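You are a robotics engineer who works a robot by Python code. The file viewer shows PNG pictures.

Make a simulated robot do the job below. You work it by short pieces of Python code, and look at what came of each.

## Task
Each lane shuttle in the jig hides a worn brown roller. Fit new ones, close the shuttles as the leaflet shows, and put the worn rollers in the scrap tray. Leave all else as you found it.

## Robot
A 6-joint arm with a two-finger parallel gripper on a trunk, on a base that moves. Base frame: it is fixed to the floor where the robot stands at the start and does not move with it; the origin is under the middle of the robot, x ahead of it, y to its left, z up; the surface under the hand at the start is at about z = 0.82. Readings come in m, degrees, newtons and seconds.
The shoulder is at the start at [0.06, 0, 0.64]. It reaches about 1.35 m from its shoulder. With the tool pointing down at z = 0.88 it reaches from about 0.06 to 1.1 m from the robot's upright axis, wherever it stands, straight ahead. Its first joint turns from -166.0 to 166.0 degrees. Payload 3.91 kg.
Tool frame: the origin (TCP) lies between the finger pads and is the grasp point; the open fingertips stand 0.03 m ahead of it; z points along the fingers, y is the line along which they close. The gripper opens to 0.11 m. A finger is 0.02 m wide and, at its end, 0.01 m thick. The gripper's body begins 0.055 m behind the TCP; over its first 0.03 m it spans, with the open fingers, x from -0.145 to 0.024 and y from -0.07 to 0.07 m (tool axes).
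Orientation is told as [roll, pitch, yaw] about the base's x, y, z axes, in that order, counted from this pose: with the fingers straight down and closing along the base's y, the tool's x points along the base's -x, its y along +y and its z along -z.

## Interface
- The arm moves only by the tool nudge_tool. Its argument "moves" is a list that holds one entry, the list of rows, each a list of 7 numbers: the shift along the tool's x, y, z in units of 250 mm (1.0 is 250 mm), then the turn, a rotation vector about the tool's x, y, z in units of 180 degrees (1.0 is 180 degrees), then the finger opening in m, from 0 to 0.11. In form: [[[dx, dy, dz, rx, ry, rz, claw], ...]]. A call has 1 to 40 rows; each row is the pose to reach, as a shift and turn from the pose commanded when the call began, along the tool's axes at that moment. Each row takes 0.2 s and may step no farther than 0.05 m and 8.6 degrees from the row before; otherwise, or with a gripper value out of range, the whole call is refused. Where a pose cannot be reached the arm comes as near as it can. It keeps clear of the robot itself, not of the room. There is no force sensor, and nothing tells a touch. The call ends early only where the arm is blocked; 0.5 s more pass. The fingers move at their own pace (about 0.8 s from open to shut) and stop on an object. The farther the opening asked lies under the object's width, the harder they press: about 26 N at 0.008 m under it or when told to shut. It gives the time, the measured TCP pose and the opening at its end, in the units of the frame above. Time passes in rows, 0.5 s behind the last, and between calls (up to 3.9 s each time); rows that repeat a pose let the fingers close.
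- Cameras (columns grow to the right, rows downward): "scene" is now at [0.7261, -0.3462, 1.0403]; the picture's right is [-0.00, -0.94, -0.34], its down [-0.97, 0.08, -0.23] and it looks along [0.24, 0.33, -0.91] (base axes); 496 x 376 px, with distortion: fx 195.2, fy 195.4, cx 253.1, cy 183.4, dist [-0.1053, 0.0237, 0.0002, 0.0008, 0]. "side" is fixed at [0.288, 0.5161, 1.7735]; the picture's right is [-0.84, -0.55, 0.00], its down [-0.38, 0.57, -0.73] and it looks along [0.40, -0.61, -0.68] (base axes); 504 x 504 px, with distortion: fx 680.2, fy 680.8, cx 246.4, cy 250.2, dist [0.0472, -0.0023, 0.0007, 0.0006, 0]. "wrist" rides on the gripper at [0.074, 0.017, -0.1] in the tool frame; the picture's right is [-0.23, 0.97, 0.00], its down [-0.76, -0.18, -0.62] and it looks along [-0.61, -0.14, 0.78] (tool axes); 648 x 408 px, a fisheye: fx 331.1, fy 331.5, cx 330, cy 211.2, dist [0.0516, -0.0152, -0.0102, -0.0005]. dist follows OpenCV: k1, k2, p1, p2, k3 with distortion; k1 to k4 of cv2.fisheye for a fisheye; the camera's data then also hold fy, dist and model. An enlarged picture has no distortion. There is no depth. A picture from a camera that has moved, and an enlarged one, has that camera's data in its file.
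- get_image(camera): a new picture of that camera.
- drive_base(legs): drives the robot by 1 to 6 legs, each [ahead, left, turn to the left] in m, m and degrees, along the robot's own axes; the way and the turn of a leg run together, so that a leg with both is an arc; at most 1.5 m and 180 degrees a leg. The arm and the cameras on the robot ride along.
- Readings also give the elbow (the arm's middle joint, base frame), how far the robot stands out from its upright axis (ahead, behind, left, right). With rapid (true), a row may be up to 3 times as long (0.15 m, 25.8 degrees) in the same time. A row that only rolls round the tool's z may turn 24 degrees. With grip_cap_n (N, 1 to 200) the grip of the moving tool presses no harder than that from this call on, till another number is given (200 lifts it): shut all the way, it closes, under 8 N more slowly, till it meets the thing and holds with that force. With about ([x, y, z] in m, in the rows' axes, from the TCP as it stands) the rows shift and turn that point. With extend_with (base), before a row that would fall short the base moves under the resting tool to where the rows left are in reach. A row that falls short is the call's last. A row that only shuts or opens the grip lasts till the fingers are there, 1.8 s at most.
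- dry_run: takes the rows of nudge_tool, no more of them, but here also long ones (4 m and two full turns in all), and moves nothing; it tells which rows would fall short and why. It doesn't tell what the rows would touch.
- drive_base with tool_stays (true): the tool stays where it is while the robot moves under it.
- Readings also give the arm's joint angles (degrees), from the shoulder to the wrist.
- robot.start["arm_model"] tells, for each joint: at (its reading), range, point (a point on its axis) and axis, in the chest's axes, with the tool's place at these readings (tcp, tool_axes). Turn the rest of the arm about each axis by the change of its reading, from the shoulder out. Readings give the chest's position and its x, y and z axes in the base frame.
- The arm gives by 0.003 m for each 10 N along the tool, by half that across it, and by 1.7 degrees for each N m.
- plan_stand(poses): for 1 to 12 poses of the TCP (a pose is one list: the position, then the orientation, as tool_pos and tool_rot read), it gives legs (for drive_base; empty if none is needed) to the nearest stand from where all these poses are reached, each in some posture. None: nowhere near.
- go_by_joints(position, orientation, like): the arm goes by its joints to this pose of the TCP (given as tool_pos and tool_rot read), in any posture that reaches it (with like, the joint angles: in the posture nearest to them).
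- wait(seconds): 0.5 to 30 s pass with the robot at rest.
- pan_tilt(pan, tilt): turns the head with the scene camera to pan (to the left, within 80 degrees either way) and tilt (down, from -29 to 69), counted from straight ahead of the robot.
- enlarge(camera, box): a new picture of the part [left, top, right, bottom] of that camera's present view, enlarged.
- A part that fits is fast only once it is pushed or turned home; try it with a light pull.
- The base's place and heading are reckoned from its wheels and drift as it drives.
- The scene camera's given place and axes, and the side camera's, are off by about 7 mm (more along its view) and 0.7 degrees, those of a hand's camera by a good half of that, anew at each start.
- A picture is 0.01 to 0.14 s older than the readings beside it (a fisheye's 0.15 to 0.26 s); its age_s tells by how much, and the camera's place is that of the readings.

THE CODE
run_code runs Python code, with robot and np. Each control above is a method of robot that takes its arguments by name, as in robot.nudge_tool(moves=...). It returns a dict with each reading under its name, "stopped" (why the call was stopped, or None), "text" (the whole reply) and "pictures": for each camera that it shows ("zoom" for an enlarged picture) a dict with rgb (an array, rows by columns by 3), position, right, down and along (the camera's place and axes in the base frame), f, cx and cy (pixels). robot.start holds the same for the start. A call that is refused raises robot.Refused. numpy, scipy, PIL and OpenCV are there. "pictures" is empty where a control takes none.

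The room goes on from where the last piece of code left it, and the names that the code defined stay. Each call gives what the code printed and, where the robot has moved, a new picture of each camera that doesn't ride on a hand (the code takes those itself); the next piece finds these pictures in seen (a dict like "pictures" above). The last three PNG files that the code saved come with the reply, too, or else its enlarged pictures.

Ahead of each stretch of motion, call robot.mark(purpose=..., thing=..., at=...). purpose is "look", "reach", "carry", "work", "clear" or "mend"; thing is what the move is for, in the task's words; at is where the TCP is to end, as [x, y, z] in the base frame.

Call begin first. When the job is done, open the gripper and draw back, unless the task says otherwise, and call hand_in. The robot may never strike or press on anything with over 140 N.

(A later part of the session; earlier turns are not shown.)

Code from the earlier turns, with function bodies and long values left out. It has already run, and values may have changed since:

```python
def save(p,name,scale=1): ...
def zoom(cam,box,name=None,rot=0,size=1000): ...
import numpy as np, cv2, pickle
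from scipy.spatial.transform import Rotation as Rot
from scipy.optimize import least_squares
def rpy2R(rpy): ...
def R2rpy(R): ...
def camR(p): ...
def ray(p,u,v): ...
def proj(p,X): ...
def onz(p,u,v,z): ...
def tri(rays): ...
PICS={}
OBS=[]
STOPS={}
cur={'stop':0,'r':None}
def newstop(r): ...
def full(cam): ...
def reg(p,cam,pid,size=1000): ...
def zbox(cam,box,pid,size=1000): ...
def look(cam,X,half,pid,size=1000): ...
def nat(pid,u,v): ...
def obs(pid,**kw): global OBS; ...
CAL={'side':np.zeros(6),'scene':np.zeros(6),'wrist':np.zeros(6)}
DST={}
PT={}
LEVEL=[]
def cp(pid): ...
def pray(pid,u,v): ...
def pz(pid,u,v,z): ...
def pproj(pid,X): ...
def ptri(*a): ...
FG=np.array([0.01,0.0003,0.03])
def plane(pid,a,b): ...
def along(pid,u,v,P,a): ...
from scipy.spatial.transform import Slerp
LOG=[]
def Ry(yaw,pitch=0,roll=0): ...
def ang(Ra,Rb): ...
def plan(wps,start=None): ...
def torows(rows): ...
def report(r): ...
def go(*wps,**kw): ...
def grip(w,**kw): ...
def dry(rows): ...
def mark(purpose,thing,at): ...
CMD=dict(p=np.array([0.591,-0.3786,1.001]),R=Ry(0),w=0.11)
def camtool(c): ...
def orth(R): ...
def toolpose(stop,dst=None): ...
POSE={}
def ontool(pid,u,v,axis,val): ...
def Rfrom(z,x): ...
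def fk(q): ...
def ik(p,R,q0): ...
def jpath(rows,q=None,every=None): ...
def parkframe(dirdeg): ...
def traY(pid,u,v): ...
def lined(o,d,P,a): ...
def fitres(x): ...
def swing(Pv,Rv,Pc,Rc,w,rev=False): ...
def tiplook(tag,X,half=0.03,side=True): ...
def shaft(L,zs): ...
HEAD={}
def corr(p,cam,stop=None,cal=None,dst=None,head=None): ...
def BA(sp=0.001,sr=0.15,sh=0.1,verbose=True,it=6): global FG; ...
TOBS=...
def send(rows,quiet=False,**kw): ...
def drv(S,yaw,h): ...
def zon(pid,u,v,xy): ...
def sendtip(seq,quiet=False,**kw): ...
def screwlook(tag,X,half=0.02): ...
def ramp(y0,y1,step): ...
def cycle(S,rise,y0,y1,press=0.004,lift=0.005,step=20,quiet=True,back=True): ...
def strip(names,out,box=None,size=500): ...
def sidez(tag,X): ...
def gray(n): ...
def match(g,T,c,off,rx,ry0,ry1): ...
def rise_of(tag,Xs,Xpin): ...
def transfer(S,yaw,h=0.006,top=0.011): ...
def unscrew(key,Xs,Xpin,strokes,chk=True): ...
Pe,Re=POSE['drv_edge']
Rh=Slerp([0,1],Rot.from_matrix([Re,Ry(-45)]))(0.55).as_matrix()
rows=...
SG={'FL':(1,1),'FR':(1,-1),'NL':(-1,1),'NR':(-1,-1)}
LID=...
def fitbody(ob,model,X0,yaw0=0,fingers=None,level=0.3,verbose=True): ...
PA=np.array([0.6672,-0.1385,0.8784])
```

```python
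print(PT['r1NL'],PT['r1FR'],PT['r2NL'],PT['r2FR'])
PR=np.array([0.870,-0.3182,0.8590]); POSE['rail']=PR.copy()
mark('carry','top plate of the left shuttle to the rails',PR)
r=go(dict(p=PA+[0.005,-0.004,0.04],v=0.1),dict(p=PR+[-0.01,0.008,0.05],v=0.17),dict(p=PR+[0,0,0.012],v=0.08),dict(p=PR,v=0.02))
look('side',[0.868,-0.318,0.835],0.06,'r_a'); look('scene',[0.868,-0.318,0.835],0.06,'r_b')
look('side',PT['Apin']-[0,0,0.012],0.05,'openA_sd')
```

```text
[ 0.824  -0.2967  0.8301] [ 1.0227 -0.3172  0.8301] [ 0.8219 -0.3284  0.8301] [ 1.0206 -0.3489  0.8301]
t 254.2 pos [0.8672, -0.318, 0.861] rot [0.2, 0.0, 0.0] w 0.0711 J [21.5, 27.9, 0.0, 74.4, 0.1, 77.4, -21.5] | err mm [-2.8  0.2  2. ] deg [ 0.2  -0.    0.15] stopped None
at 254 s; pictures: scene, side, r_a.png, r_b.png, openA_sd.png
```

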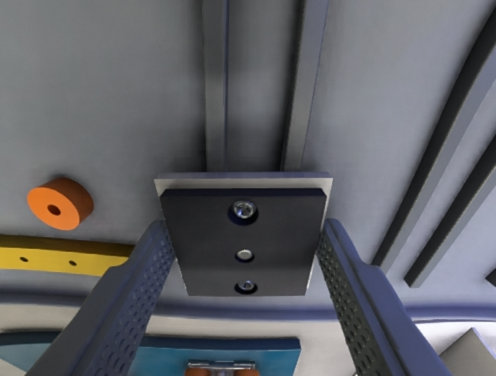

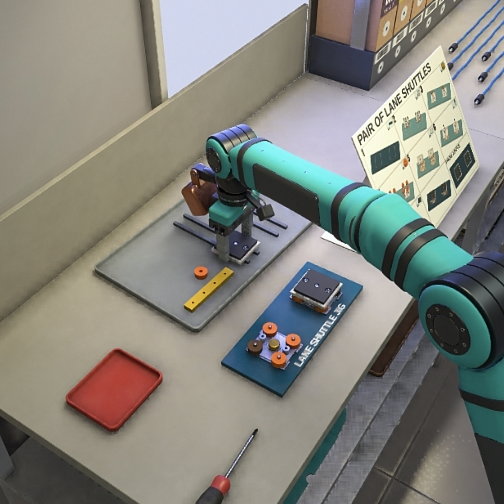

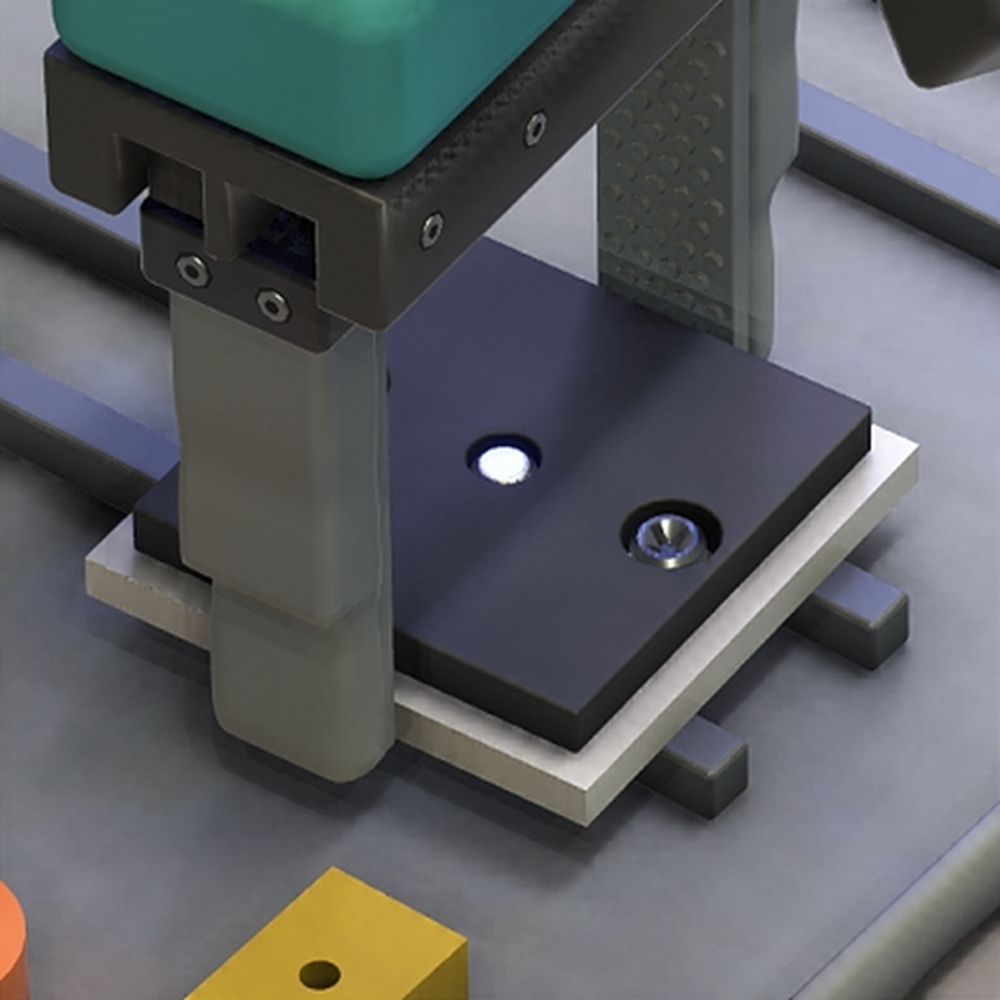

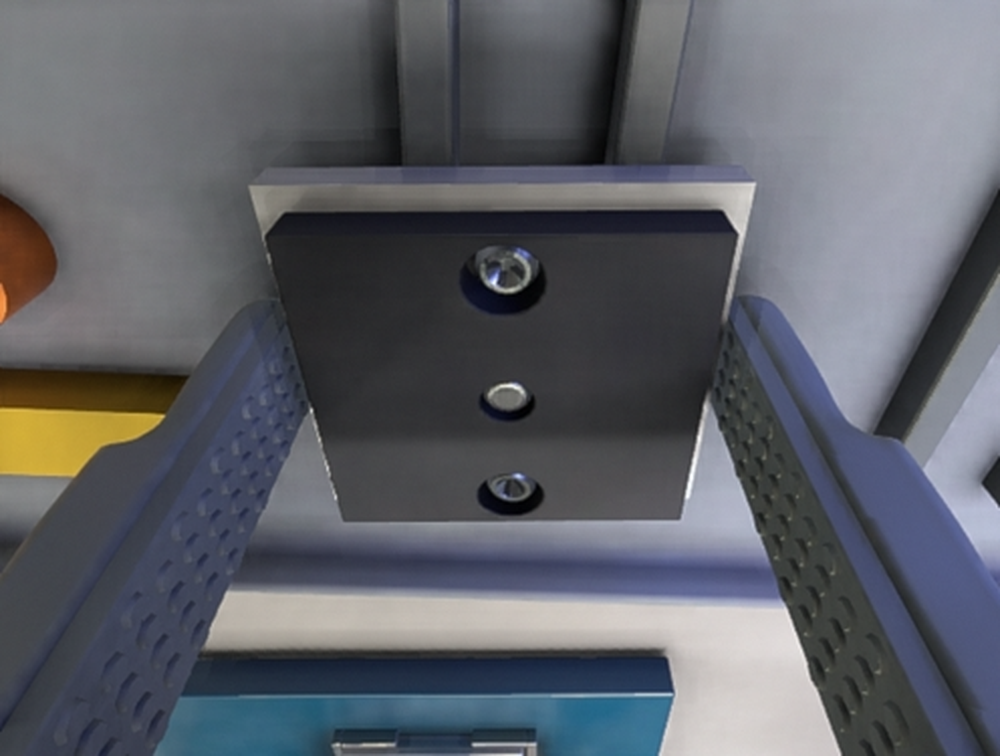

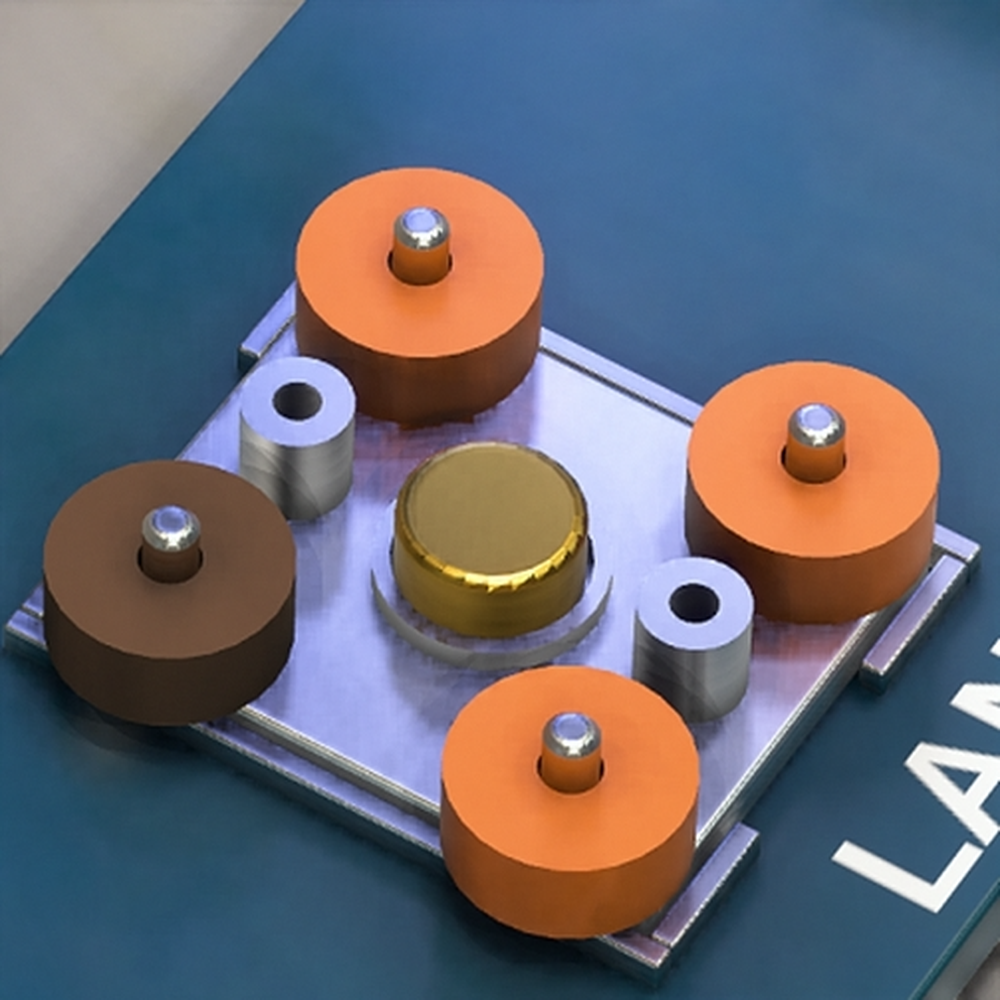

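```python
print('lid pin',ptri(('r_a',503,464),('r_b',507,395)))
for n,uv in dict(FL=(170,520),FR=(421,219),NL=(573,726),NR=(816,418)).items(): print(n,pz('openA_sd',*uv,0.853))
print('roller top',pz('openA_sd',169,560,0.8472),pz('openA_sd',43,560,0.8472),pz('openA_sd',296,560,0.8472), 'posts',pz('openA_sd',297,402,0.8484),pz('openA_sd',694,603,0.8484))
WA=np.array([0.6672+0.024,-0.1385+0.024,0.8378+0.0304])
mark('clear','top plate of the left shuttle',PR+[0,0,0.04])
r=grip(0.083)
mark('reach','worn brown roller of the left shuttle',WA)
r=go(dict(p=PR+[0,0,0.045],v=0.12),dict(p=WA+[0.004,-0.004,0.048],R=Ry(-90),w=0.036),dict(p=WA+[0,0,0.03],v=0.08))
look('scene',PT['Apin']+[0.012,0.012,-0.012],0.05,'w1_sc'); look('wrist',PT['Apin']+[0.012,0.012,-0.012],0.05,'w1_wr'); look('side',[0.868,-0.318,0.835],0.06,'r_a2')
```

```text
lid pin (array([ 0.8673, -0.3182,  0.8424]), [0.000628246895454979, 0.0006282468954549236])
FL [ 0.6898 -0.1148  0.853 ]
FR [ 0.6898 -0.163   0.853 ]
NL [ 0.6418 -0.1148  0.853 ]
NR [ 0.6417 -0.1626  0.853 ]
roller top [ 0.6896 -0.1143  0.8472] [ 0.7004 -0.1073  0.8472] [ 0.6788 -0.1215  0.8472] posts [ 0.6893 -0.1383  0.8484] [ 0.6414 -0.1382  0.8484]
t 254.9 pos [0.8694, -0.3181, 0.8587] rot [0.1, 0.1, 0.0] w 0.0833 J [21.4, 28.1, 0.0, 74.2, 0.0, 77.6, -21.4] | err mm [-0.6  0.1 -0.3] deg [0.1  0.1  0.15] stopped None
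t 258.6 pos [0.6897, -0.1126, 0.9002] rot [-0.1, 0.2, -89.8] w 0.0361 J [10.3, 5.2, 0.0, 102.0, 0.2, 72.7, 79.4] | err mm [-1.5  1.9  2. ] deg [0.2 0.1 0.2] stopped None
at 259 s; pictures: scene, side, w1_sc.png, w1_wr.png, r_a2.png
```

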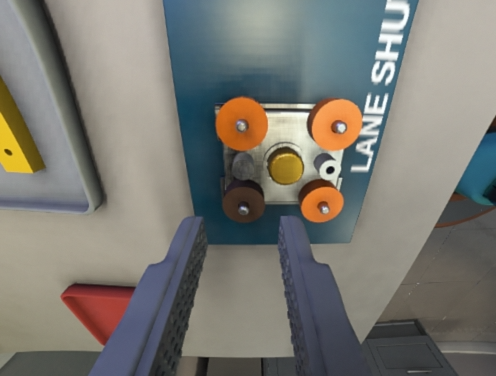

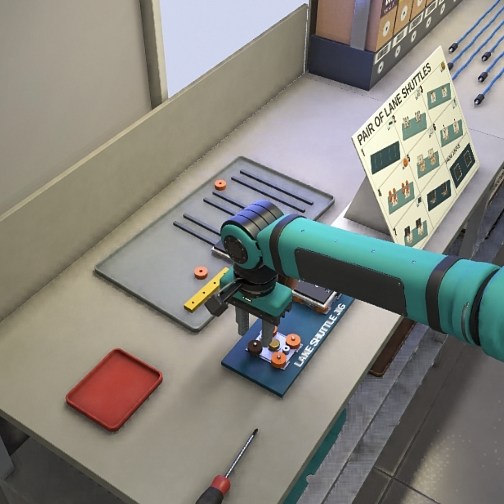

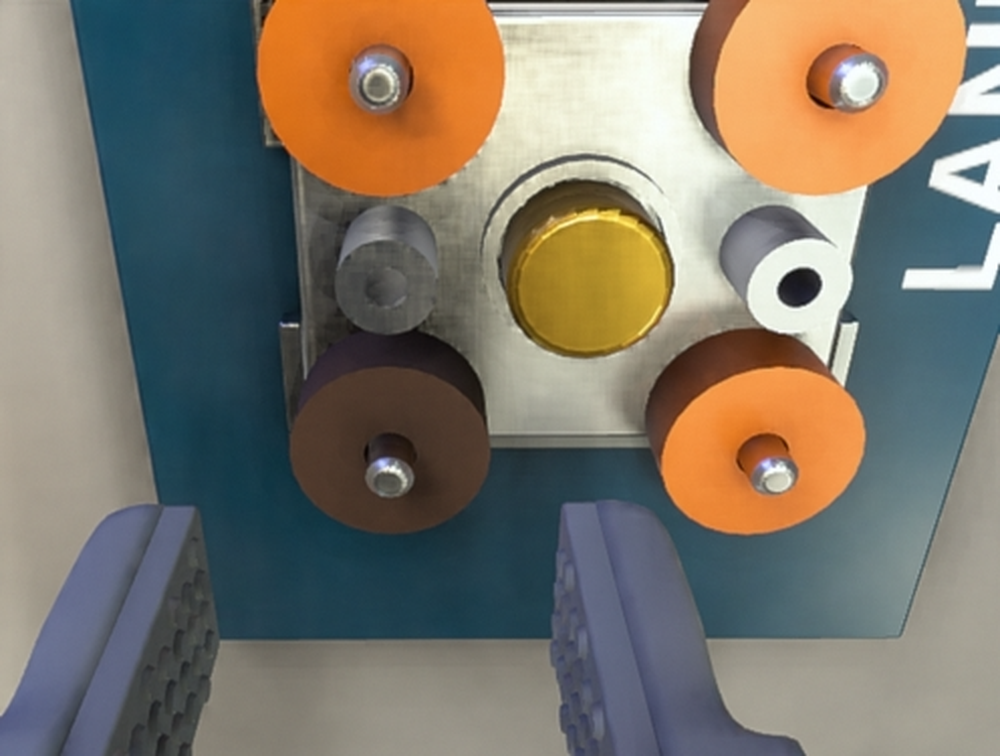

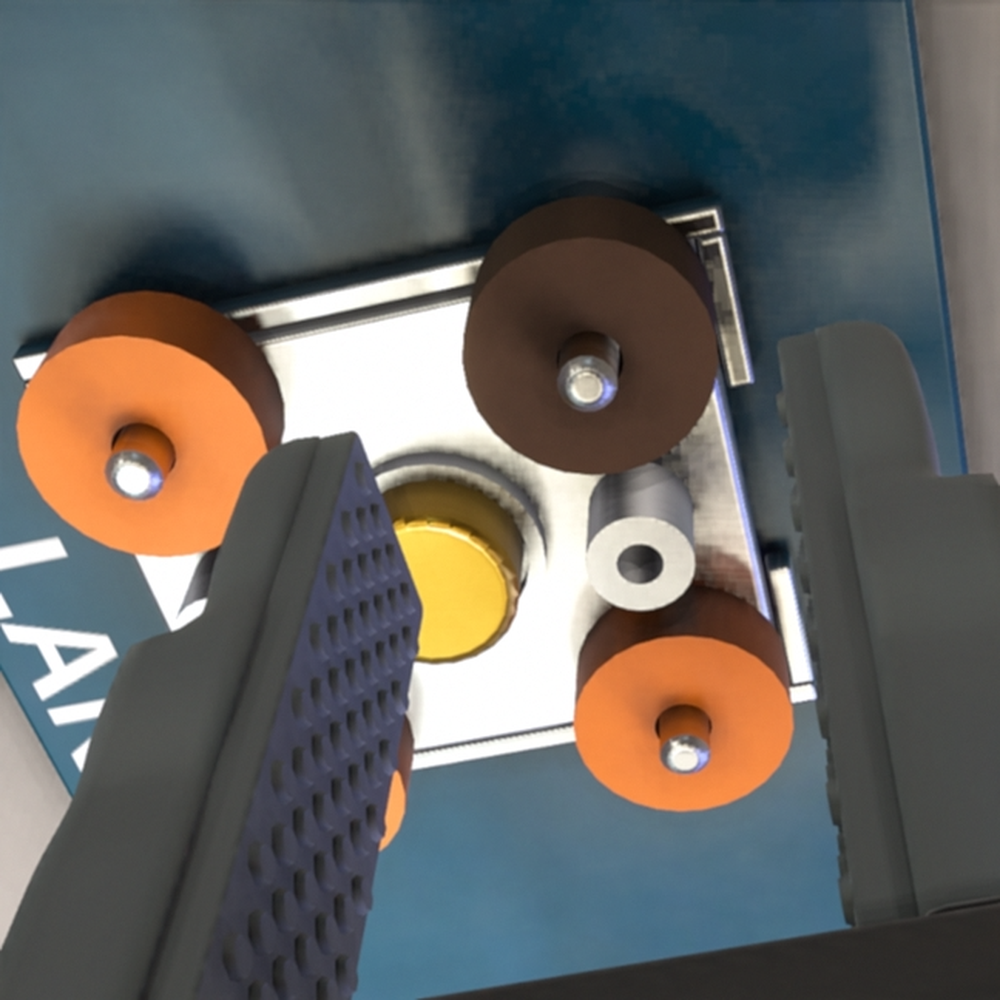

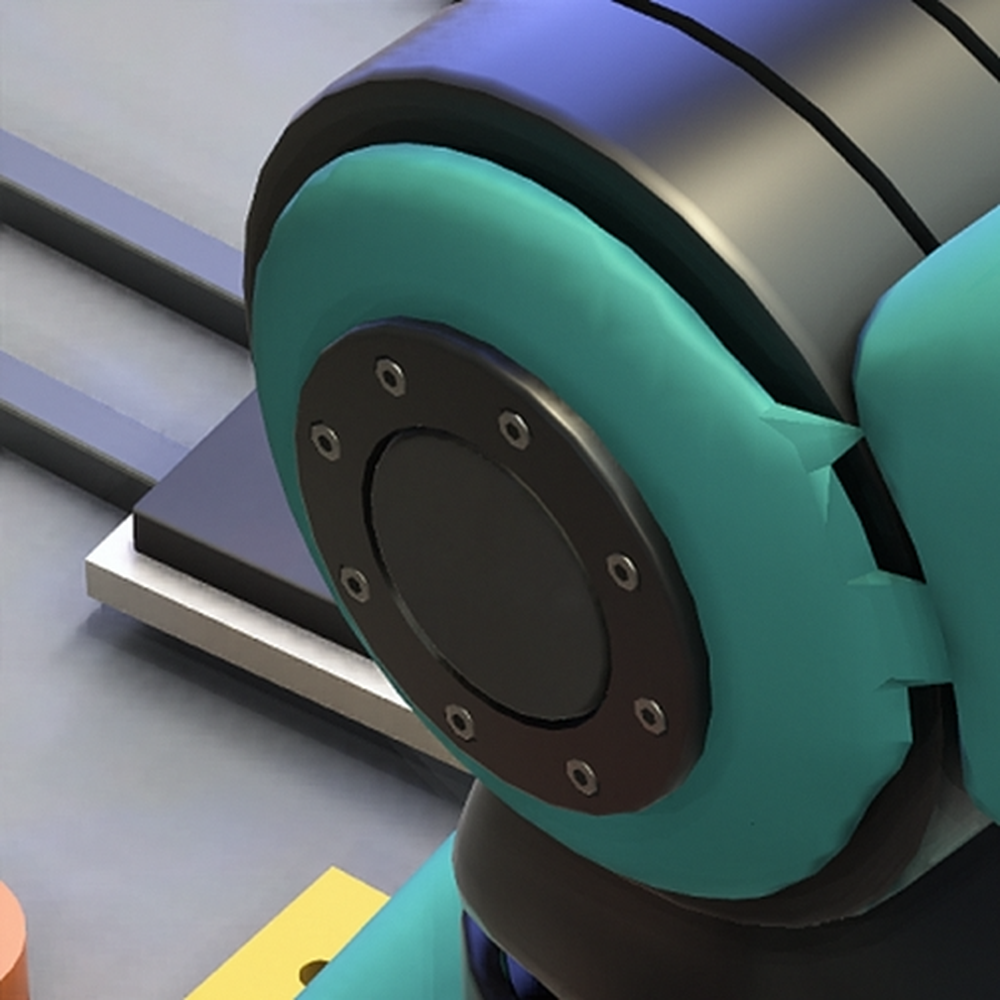

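```python
BASE={**{'ax'+c:np.array([sx*0.024,sy*0.024,0]) for c,(sx,sy) in SG.items()}}
d,yw,tl=fitbody({'w1_sc':{'axFR':(378,84),'axNR':(863,82),'axFL':(390,480),'axNL':(776,480),(-1,1):(198,507),(-1,-1):(563,504)},'w1_wr':{'axFL':(586,386),'axNL':(131,477),'axFR':(685,757)}},BASE,[0.6657,-0.1387,0.853])
t,R=toolpose(cur['stop']); C=t+d
for nm,a,b in [('postF',(387,288),(640,564)),('worn top',(390,449),(590,354)),('NL top',(763,451),(143,445)),('FR top',(381,73),(684,723))]:
    X,e=ptri(('w1_sc',*a),('w1_wr',*b)); print(nm,np.round((X-C)*1000,2),np.round(e,5))
print(np.linalg.norm(pz('w1_sc',290,449,C[2]-0.006)-pz('w1_sc',490,449,C[2]-0.006)),np.linalg.norm(pz('w1_sc',258,73,C[2]-0.006)-pz('w1_sc',504,73,C[2]-0.006)),'hole',np.linalg.norm(pz('w1_sc',349,73,C[2]-0.006)-pz('w1_sc',413,73,C[2]-0.006)))
print(C)
```

```text
resid w1_sc axFR [6.8 4.2]
  resid w1_sc axNR [-6.5  6.6]
  resid w1_sc axFL [ 3.8 -4. ]
  resid w1_sc axNL [-2.2 -4.5]
  resid w1_sc (-1, 1) [ 1.  -7.5]
  resid w1_sc (-1, -1) [-2.6 -7.6]
  resid w1_wr axNL [-2.6  5.1]
  resid w1_wr axFR [3.6 3.9]
body - tcp mm [-24.74 -23.09 -48.84] tilt [0.51 0.27] yaw -0.29 head [-0.72  0.25] rms 2.53 | in cmd frame [ 0.6665 -0.1376  0.8494]
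postF [24.12  0.31 -4.72] [0.0004 0.0004]
worn top [24.41 24.42 -6.3 ] [0.0003 0.0003]
NL top [-24.29  24.76  -6.1 ] [0.0005 0.0005]
FR top [ 24.09 -23.89  -7.65] [0.0006 0.0006]
0.026391155999024515 0.026216953228565435 hole 0.00682065724834299
[ 0.665  -0.1357  0.8514]
at 259 s; pictures: none, as the robot has not moved
```

```python
def fitbody(ob,model,X0,yaw0=0,level=0.3,lag=0.002,verbose=True):
    st=PICS[next(iter(ob))]['stop']; t,R=toolpose(st); Rc=[l for l in LOG if l[0]==st]; Rc=Rc[-1][1] if Rc else CMD
    def res(x,det=False):
        Rb=Rot.from_rotvec([x[3],x[4],0]).as_matrix()@Rot.from_rotvec([0,0,x[5]]).as_matrix(); r=[]
        for pid,o in ob.items():
            P=PICS[pid]; q=corr(P['p'],P['cam'],st,head={st:x[6:8]})
            for n,uv in o.items():
                if isinstance(n,tuple): X=t+R@np.array([n[0]*FG[0],n[1]*(STOPS[st]['width']/2+FG[1]),FG[2]]); wgt=3
                else: X=t+R@Rc['R'].T@(x[:3]+Rb@model[n]-(np.array([0,0,x[8]]) if P['cam']=='wrist' else 0)); wgt=1.5
                e=(proj(q,X)+.5)*P['s']-.5-np.array(uv); r+=list(e/wgt)
                if det and np.abs(e).max()>3.5: print('  resid',pid,n,np.round(e,1))
        return np.r_[r,x[3:5]/np.radians(level),x[6:8]/np.radians(0.5),x[8]/lag]
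    s=least_squares(res,np.r_[np.array(X0)-t,0,0,np.radians(yaw0),0,0,0],x_scale=1e-3); res(s.x,True); HEAD[st]=s.x[6:8]
    if verbose: print('body - tcp mm',np.round(s.x[:3]*1000,2),'tilt',np.round(np.degrees(s.x[3:5]),2),'yaw',round(np.degrees(s.x[5]),2),'head',np.round(np.degrees(s.x[6:8]),2),'lag',round(s.x[8]*1000,2),'rms',round(np.sqrt((s.fun**2).mean()),2),'| in cmd frame',Rc['p']+s.x[:3])
    return s.x[:3],np.degrees(s.x[5]),np.degrees(s.x[3:5])
d,yw,tl=fitbody({'w1_sc':{'axFR':(378,84),'axNR':(863,82),'axFL':(390,480),'axNL':(776,480),(-1,1):(198,507),(-1,-1):(563,504)},'w1_wr':{'axFL':(586,386),'axNL':(131,477),'axFR':(685,757)}},BASE,[0.6657,-0.1387,0.853])
C=t+d
for nm,a,b in [('postF',(387,288),(640,564)),('worn top',(390,449),(590,354)),('NL top',(763,451),(143,445)),('FR top',(381,73),(684,723))]:
    X,e=ptri(('w1_sc',*a),('w1_wr',*b)); print(nm,np.round((X-C)*1000,2),np.round(e,5))
print(C)
```

```text
resid w1_sc (-1, 1) [-6.1 -4.8]
  resid w1_sc (-1, -1) [-9.4 -5.1]
body - tcp mm [-25.22 -24.1  -47.12] tilt [ 0.19 -0.03] yaw -0.21 head [-0.64  0.47] lag 4.06 rms 1.42 | in cmd frame [ 0.666  -0.1386  0.8511]
postF [24.19  1.13 -6.85] [0. 0.]
worn top [24.45 25.29 -8.46] [0.0001 0.0001]
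NL top [-24.36  25.56  -8.14] [0.0009 0.0009]
FR top [ 24.18 -23.13  -9.8 ] [0.0002 0.0002]
[ 0.6645 -0.1367  0.8531]
at 259 s; pictures: none, as the robot has not moved
```

```python
def settle():
    r=robot.wait(seconds=0.5); newstop(r)
    for c,p in r['pictures'].items(): cur['full'][c]=p
    LOG.append((cur['stop'],dict(CMD),None)); report(r); return r
settle()
look('scene',PT['Apin']+[0.012,0.012,-0.012],0.05,'w1_sc'); look('wrist',PT['Apin']+[0.012,0.012,-0.012],0.05,'w1_wr')
```

```text
t 259.1 pos [0.6897, -0.1127, 0.9003] rot [-0.1, 0.3, -89.8] w 0.0361 J [10.4, 5.2, 0.0, 102.0, 0.3, 72.6, 79.3] | err mm [-1.5  1.8  2.1] deg [0.3 0.1 0.2] stopped None
at 259 s; pictures: scene, side, w1_sc.png, w1_wr.png
```

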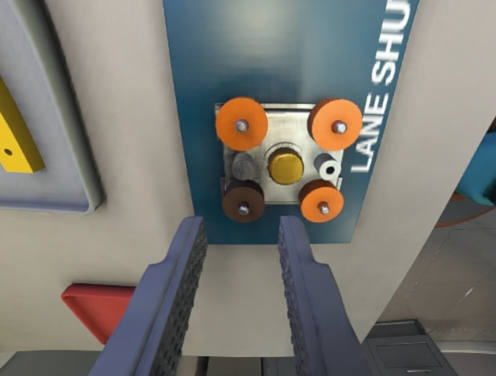

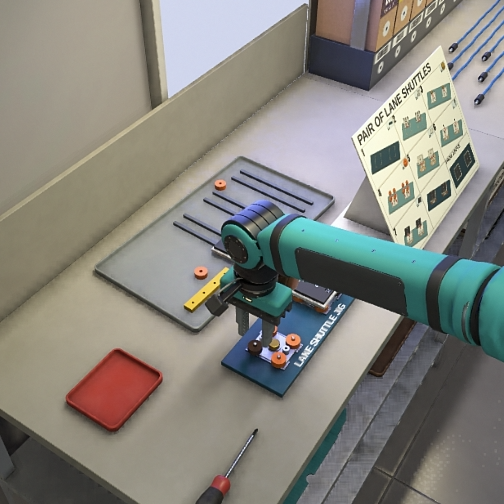

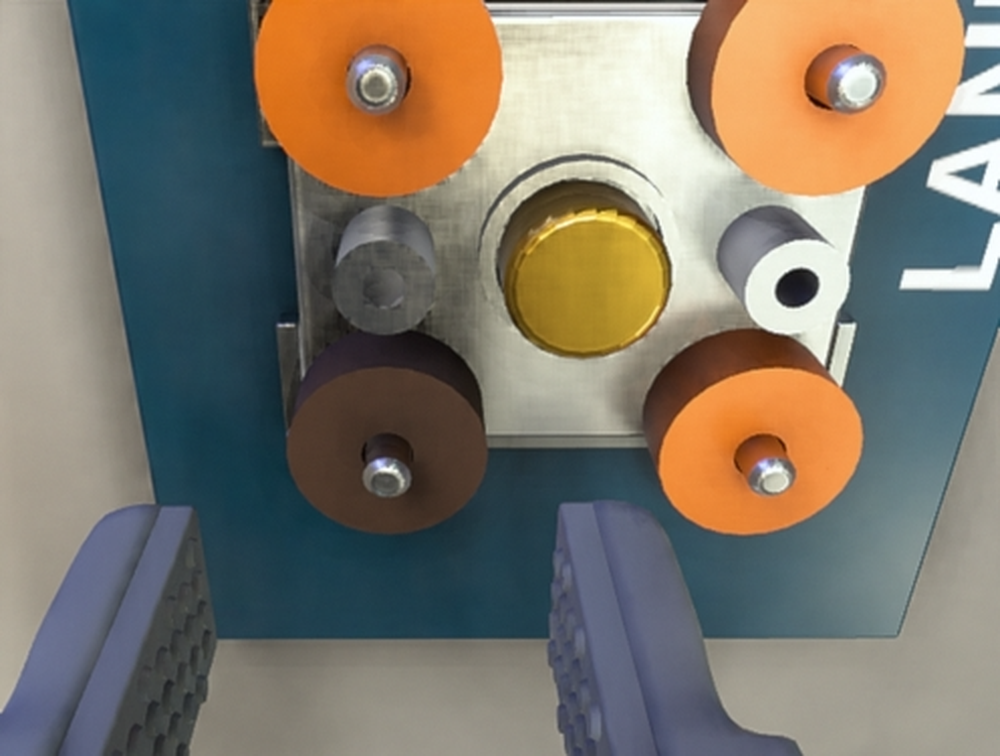

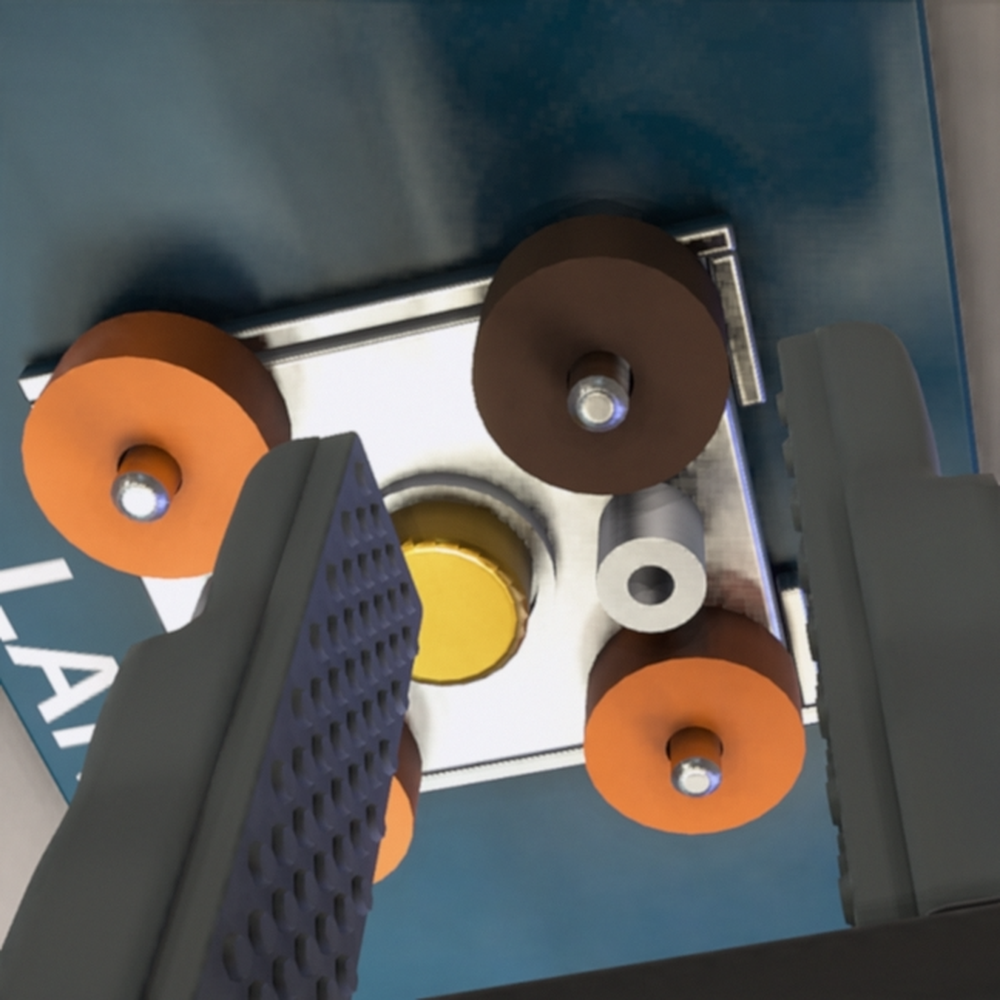

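```python
SZ={}
for pid in ['b3_wr','t3','d9_wr','e1_wr','e1f_wr']:
    st0=PICS[pid]['stop']
    if st0<1000: STOPS[1000+st0]=STOPS[st0]; PICS[pid]['stop']=1000+st0; DST[1000+st0]=DST[st0].copy()
import inspect
_BA_src=None
obs('w1_sc',axFR=(375,85),axNR=(861,82),axFL=(387,480),axNL=(773,480),postF=(384,289),postN=(797,287),jig_NL=(897,636))
obs('w1_wr',axFL=(597,405),axNL=(137,498),axFR=(696,779),postF=(651,585))
obs('openA_sd',axFL=(170,520),axFR=(421,219),axNL=(573,726),axNR=(816,418),postF=(297,402),postN=(694,603))
TOBS+=[('w1_sc',(-1,1),(195,507)),('w1_sc',(-1,-1),(560,504)),('w1_sc',(1,1),(218,640)),('w1_wr',(1,1),(778,341)),('w1_wr',(1,-1),(357,431)),('w1_wr',(-1,-1),(424,620))]
LEVEL+= [['axFL','axFR','axNL','axNR'],['postF','postN']]
def BA(sp=0.001,sr=0.15,sh=0.4,verbose=True,it=6):
    global FG
    names=sorted({o[1] for o in OBS}); 
    names=[n for n in names if len({(PICS[o[0]]['cam'],PICS[o[0]]['stop'] if PICS[o[0]]['cam']!='side' else 0) for o in OBS if o[1]==n})>1]
    ob=[o for o in OBS if o[1] in names]
    stops=sorted({PICS[o[0]]['stop'] for o in ob if PICS[o[0]]['cam']!='side'})
    X0=np.array([tri([pray(o[0],o[2],o[3]) for o in ob if o[1]==n])[0] for n in names])
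    cams=list(CAL); nc=6*len(cams); ns=len(stops); ix={n:i for i,n in enumerate(names)}; nb=nc+8*ns
    bypic={}
    for o in ob: bypic.setdefault(o[0],[]).append(o)
    def unpack(x):
        return {c:x[6*i:6*i+6] for i,c in enumerate(cams)},{s:x[nc+8*i:nc+6+8*i] for i,s in enumerate(stops)},{s:x[nc+6+8*i:nc+8+8*i] for i,s in enumerate(stops)},x[nb:-3].reshape(-1,3),x[-3:]
    def res(x,det=False):
        cal,dst,hd,X,fg=unpack(x); r=[];D=[]; Cq={}
        def cq(pid):
            if pid not in Cq: P=PICS[pid]; Cq[pid]=corr(P['p'],P['cam'],P['stop'],cal,dst,hd)
            return Cq[pid]
        for pid,os_ in bypic.items():
            uv=(np.atleast_2d(proj(cq(pid),X[[ix[o[1]] for o in os_]]))+.5)*PICS[pid]['s']-.5
            e=uv-np.array([o[2:4] for o in os_]); r.append((e/1.5).ravel())
            if det: D+=[(pid,o[1],ee) for o,ee in zip(os_,e)]
        for pid,(sx,sy),uv in TOBS:
            P=PICS[pid]; t,R=toolpose(P['stop'],dst)
            e=(proj(cq(pid),t+R@np.array([sx*fg[0],sy*(STOPS[P['stop']]['width']/2+fg[1]),fg[2]]))+.5)*P['s']-.5-np.array(uv)
            r.append(e/3); D.append((pid,(sx,sy),e))
        if det: return D
        r=np.concatenate(r); r=[np.sign(r)*np.sqrt(np.where(np.abs(r)<2,r*r,4*np.abs(r)-4))]
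        r.append((fg-[0.01,0.0003,0.03])/[0.001,0.0005,0.001])
        for c in cams:
            a,b=(0.004,0.4) if c=='wrist' else (np.array([0.007,0.007,0.015]),0.6)
            r.append(cal[c][:3]/a); r.append(cal[c][3:]/np.radians(b))
        for s in stops:
            if s>1000 and s-1000 in dst: r+=[(dst[s]-dst[s-1000])/np.array([0.0005,0.0005,0.004,0.0015,0.0015,0.0015]),hd[s]/0.01]
            else: r+= [dst[s][:3]/sp,dst[s][3:]/np.radians(sr),hd[s]/np.radians(sh)]
        for g in LEVEL:
            z=np.array([X[ix[n],2] for n in g if n in ix])
            if len(z)>1: r.append((z-z.mean())/0.0003)
        return np.concatenate(r)
    x=np.concatenate([CAL[c] for c in cams]+[np.r_[DST.get(s,np.zeros(6)),HEAD.get(s,np.zeros(2))] for s in stops]+[X0.ravel(),FG])
    for k in range(it):
        r0=res(x); J=np.empty((len(r0),len(x)))
        for i in range(len(x)): xx=x.copy(); xx[i]+=1e-7; J[:,i]=(res(xx)-r0)/1e-7
        dx=np.linalg.lstsq(J,-r0,rcond=None)[0]; x=x+dx
        if np.abs(dx).max()<2e-5: break
    cal,dst,hd,X,FG=unpack(x); CAL.update(cal); DST.update(dst); HEAD.update(hd); PT.update({n:X[i] for n,i in ix.items()})
    D=res(x,True); e=np.array([np.linalg.norm(d[2]) for d in D])
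    if verbose:
        print('it',k,'cost',(res(x)**2).sum(),'rms',np.sqrt((e**2).mean()),'worst',[(D[i][0],D[i][1],np.round(D[i][2],1)) for i in np.argsort(-e)[:6]],'FG',FG)
        for c in cams: print(c,CAL[c][:3]*1000,np.degrees(CAL[c][3:]))
        for st in stops: print('stop',st,DST[st][:3]*1000,np.degrees(DST[st][3:]),np.degrees(HEAD[st]))
BA()
for n in ['axFL','axFR','axNL','axNR','postF','postN','Apl_FL','Apl_NR','Apad_FL','Apad_NR','Apin','n1','n2','jig_FL','jig_NR']: print(n,PT[n])
t,R=toolpose(cur['stop']); print(t,CMD['p'],'axFL-tcp',PT['axFL']-t)
print(ptri(('w1_sc',387,449),('w1_wr',600,374)))
```

```text
it 3 cost 240.29378299383114 rms 1.5311150376147318 worst [('w1_wr', (-1, -1), array([ 0.8, -7. ])), ('f2_wr', (-1, 1), array([-1.1, -5.4])), ('w1_sc', (1, 1), array([0. , 5.2])), ('f2_sc', (-1, 1), array([-3.9, -3.2])), ('f_sd', (1, -1), array([-2.9, -2.6])), ('e1f_sc', (-1, -1), array([3.9, 0.2]))] FG [0.0099 0.0007 0.0305]
side [-3.3348  2.0103 -3.087 ] [ 0.002  -0.0085 -0.0204]
scene [  5.1771  -1.659  -23.1266] [ 0.1919 -0.0306  0.379 ]
wrist [ 3.7996  4.6518 -4.259 ] [ 0.4694  0.191  -0.1553]
scene0 [  4.4067   0.3735 -21.8469] [ 0.0178 -0.2071  0.4072]
stop 1 [-0.069  -0.7147  0.1511] [-0.0889 -0.1297 -0.0494] [-0.058  -0.2368]
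stop 3 [-0.4469 -0.0486  0.5432] [-0.0642 -0.0444  0.06  ] [-0.0185 -0.2837]
stop 6 [ 0.1     0.2627 -1.1212] [-0.0651  0.0362  0.0771] [ 0.2159 -0.2556]
stop 9 [-0.5244  1.6232  0.8384] [-0.1418  0.1882 -0.0378] [0.4015 0.2084]
stop 18 [0.7688 0.493  0.0067] [-0.1482 -0.0142 -0.2182] [-0.0252  0.3993]
stop 60 [ 0.1375 -1.6802 -0.3964] [-0.045  -0.0247 -0.051 ] [-0.4404  0.1775]
stop 1003 [-0.1645 -0.6678 -0.4854] [-0.1002 -0.0575  0.0104] [-0.  0.]
stop 1006 [ 0.1075  0.3117 -1.3036] [-0.1028  0.0413  0.0951] [-0. -0.]
stop 1009 [-0.6809  1.7197 -0.1575] [-0.1382  0.1937 -0.0394] [ 0. -0.]
stop 1018 [ 0.9896 -0.1023 -0.3184] [-0.1885 -0.0254 -0.0727] [-0. -0.]
axFL [ 0.6898 -0.1147  0.8527]
axFR [ 0.6897 -0.1628  0.8528]
axNL [ 0.6418 -0.1146  0.8528]
axNR [ 0.6416 -0.1628  0.8526]
postF [ 0.6896 -0.1386  0.8479]
postN [ 0.6416 -0.1385  0.8478]
Apl_FL [ 0.7012 -0.1027  0.8545]
Apl_NR [ 0.6291 -0.1746  0.8543]
Apad_FL [ 0.697  -0.107   0.8612]
Apad_NR [ 0.6334 -0.1704  0.8613]
Apin [ 0.6652 -0.1387  0.8603]
n1 [ 0.8849 -0.221   0.8338]
n2 [ 1.0149 -0.4724  0.8339]
jig_FL [ 0.7272 -0.0637  0.8298]
jig_NR [ 0.6031 -0.3633  0.8298]
[ 0.6898 -0.1144  0.8999] [ 0.6912 -0.1145  0.8982] axFL-tcp [-0.0001 -0.0004 -0.0472]
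(array([ 0.6899, -0.1147,  0.8459]), [5.930517356827695e-05, 5.930517356816595e-05])
at 259 s; pictures: none, as the robot has not moved
```

```python
WA=np.array([0.6911,-0.1148,0.8662]); POSE['WA']=WA.copy()
mark('reach','worn brown roller of the left shuttle',WA)
r=go(dict(p=WA+[0,0,0.012],w=0.034,v=0.08),dict(p=WA,v=0.04))
r=grip(0.02)
assert 0.022<r['width']<0.028
look('scene',PT['Apin']+[0.012,0.012,-0.012],0.05,'w2_sc'); look('wrist',PT['Apin']+[0.012,0.012,-0.012],0.05,'w2_wr')
PS=np.array([0.846,0.098,0.8553])
mark('carry','worn brown roller to the scrap tray',PS)
r=go(dict(p=WA+[0,0,0.022],v=0.03),dict(p=WA+[0,0,0.04],v=0.1),dict(p=PS+[-0.005,-0.005,0.04]),dict(p=PS+[0,0,0.008],v=0.1),dict(p=PS,v=0.03))
look('side',PS-[0,0,0.025],0.06,'s_sd'); look('side',PT['Apin']-[0,0,0.012],0.05,'openA2_sd')
```

```text
t 260.4 pos [0.6884, -0.1133, 0.8677] rot [-0.2, 0.2, -89.8] w 0.0341 J [10.4, 5.9, 0.0, 104.7, 0.2, 69.3, 79.4] | err mm [-2.7  1.5  1.5] deg [0.2 0.2 0.2] stopped None
t 261.2 pos [0.6889, -0.1131, 0.8677] rot [-0.2, 0.2, -89.8] w 0.0249 J [10.4, 6.0, 0.0, 104.6, 0.2, 69.4, 79.4] | err mm [-2.2  1.7  1.5] deg [0.2 0.2 0.2] stopped None
t 265.8 pos [0.845, 0.0995, 0.8561] rot [-0.2, 0.2, -89.9] w 0.0249 J [-7.2, 20.3, 0.0, 86.5, 0.2, 73.1, 96.9] | err mm [-1.   1.5  0.8] deg [0.2 0.2 0.1] stopped None
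at 266 s; pictures: scene, side, w2_wr.png, s_sd.png, openA2_sd.png
```

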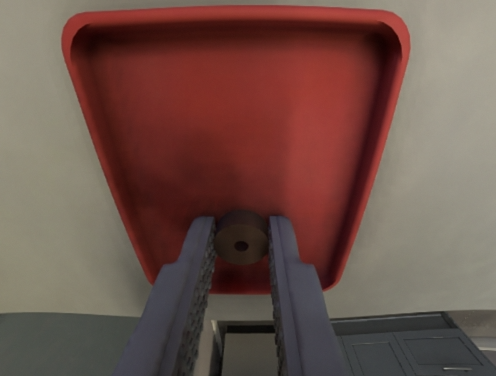

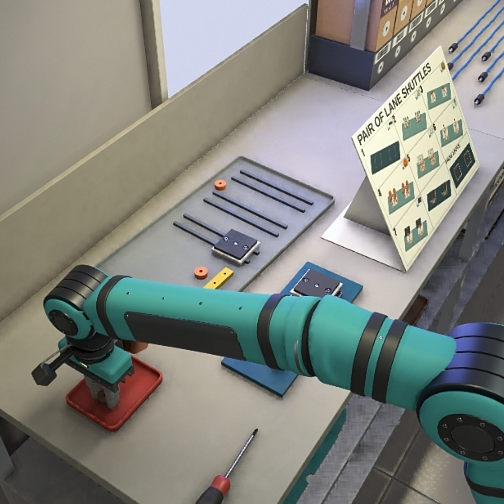

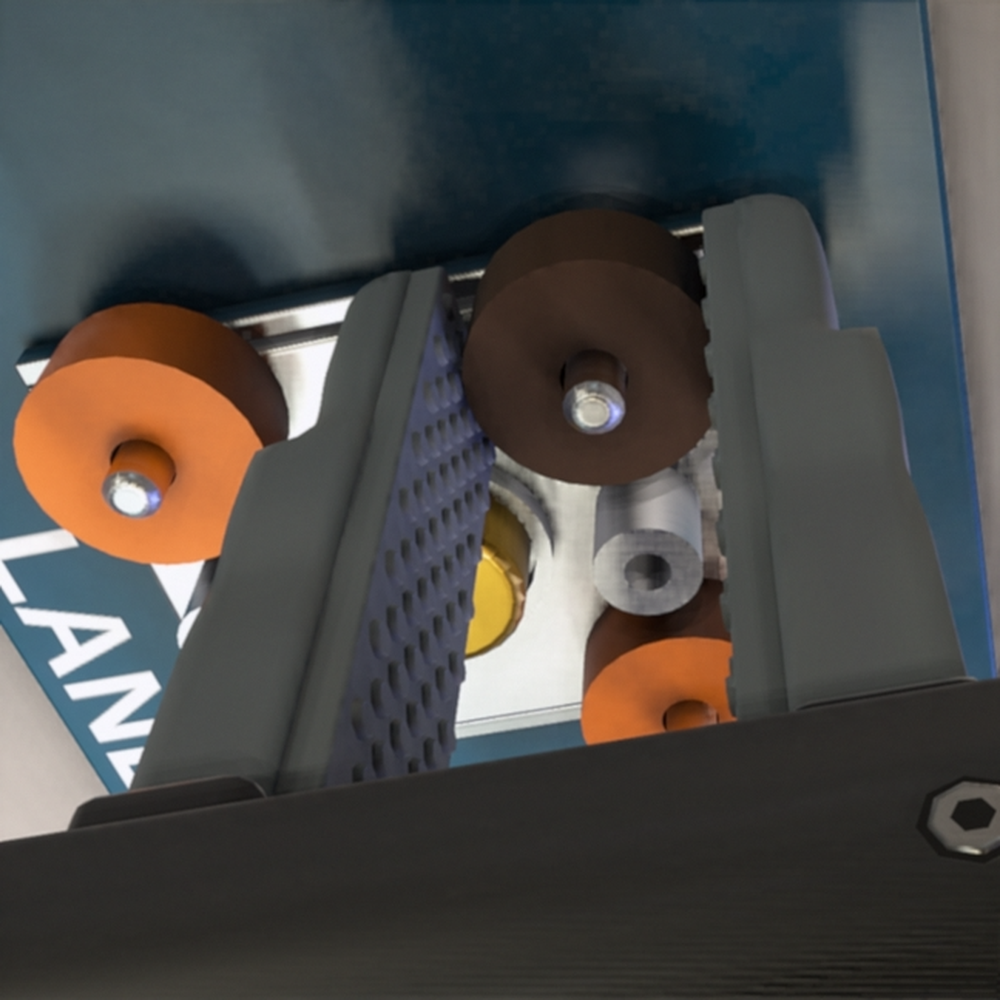

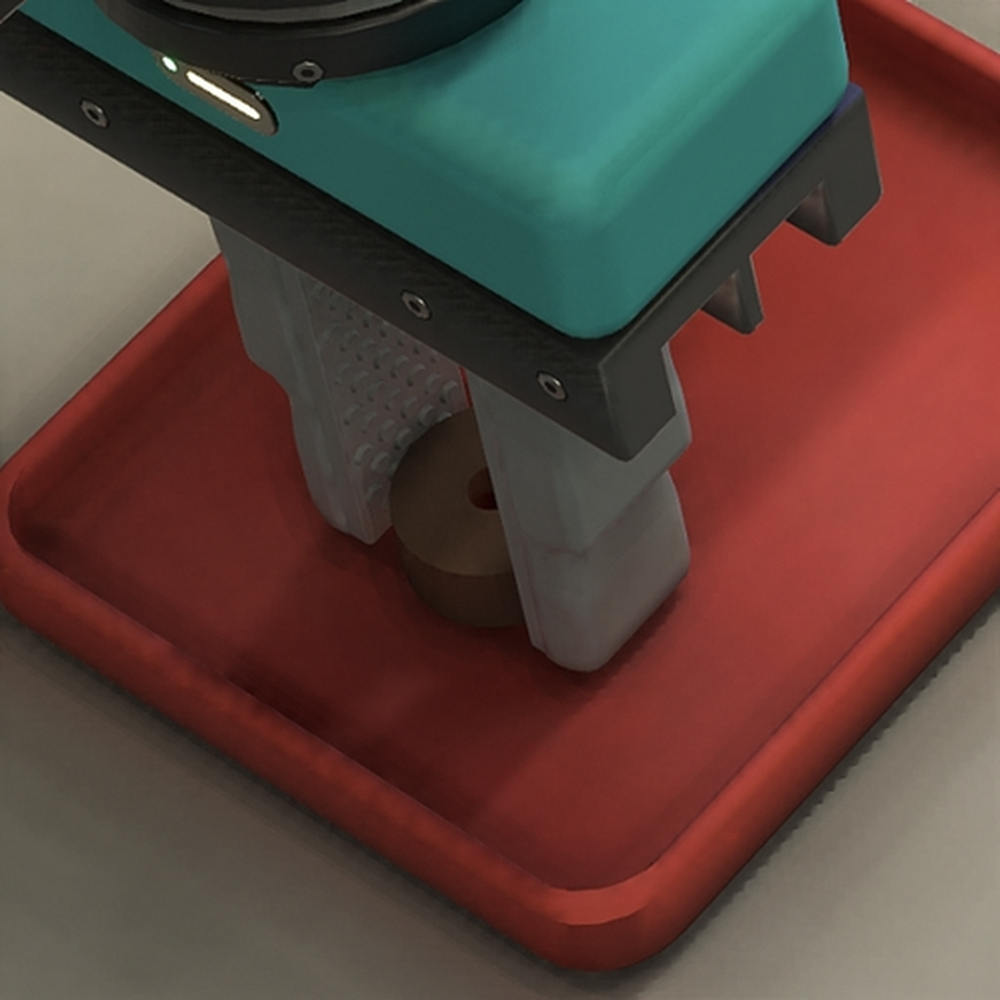

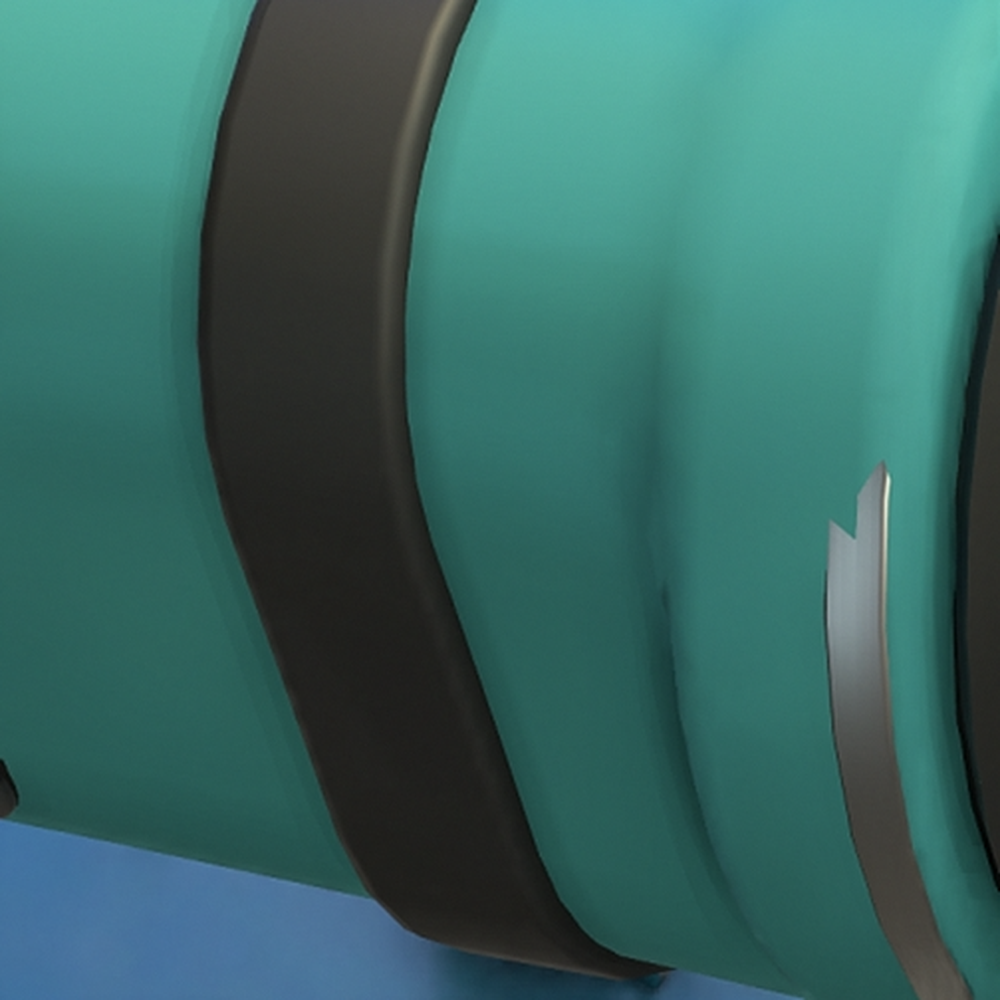

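```python
mark('clear','worn brown roller',PS+[0,0,0.04])
r=grip(0.035)
N1=np.array([0.8870,-0.2212,0.8541])
mark('reach','new roller',N1)
r=go(dict(p=PS+[0,0,0.04],v=0.12),dict(p=N1+[0,0.005,0.045]),dict(p=N1+[0,0,0.026],v=0.06),dict(p=N1+[0,0,0.025],t=0.25))
look('scene',PT['n1'],0.04,'n_sc'); look('wrist',PT['n1'],0.04,'n_wr'); look('side',PS-[0,0,0.025],0.08,'s_sd')
```

```text
t 266.4 pos [0.8449, 0.0994, 0.8562] rot [-0.2, 0.1, -89.9] w 0.035 J [-7.2, 20.3, 0.0, 86.5, 0.2, 73.2, 96.9] | err mm [-1.1  1.4  0.9] deg [0.1 0.2 0.1] stopped None
t 270.7 pos [0.8864, -0.2205, 0.881] rot [-0.2, 0.2, -89.9] w 0.035 J [15.0, 26.4, 0.0, 74.7, 0.2, 78.9, 74.7] | err mm [-0.6  0.7  1.9] deg [0.2 0.2 0.1] stopped None
at 271 s; pictures: scene, side, n_sc.png, n_wr.png, s_sd.png
```

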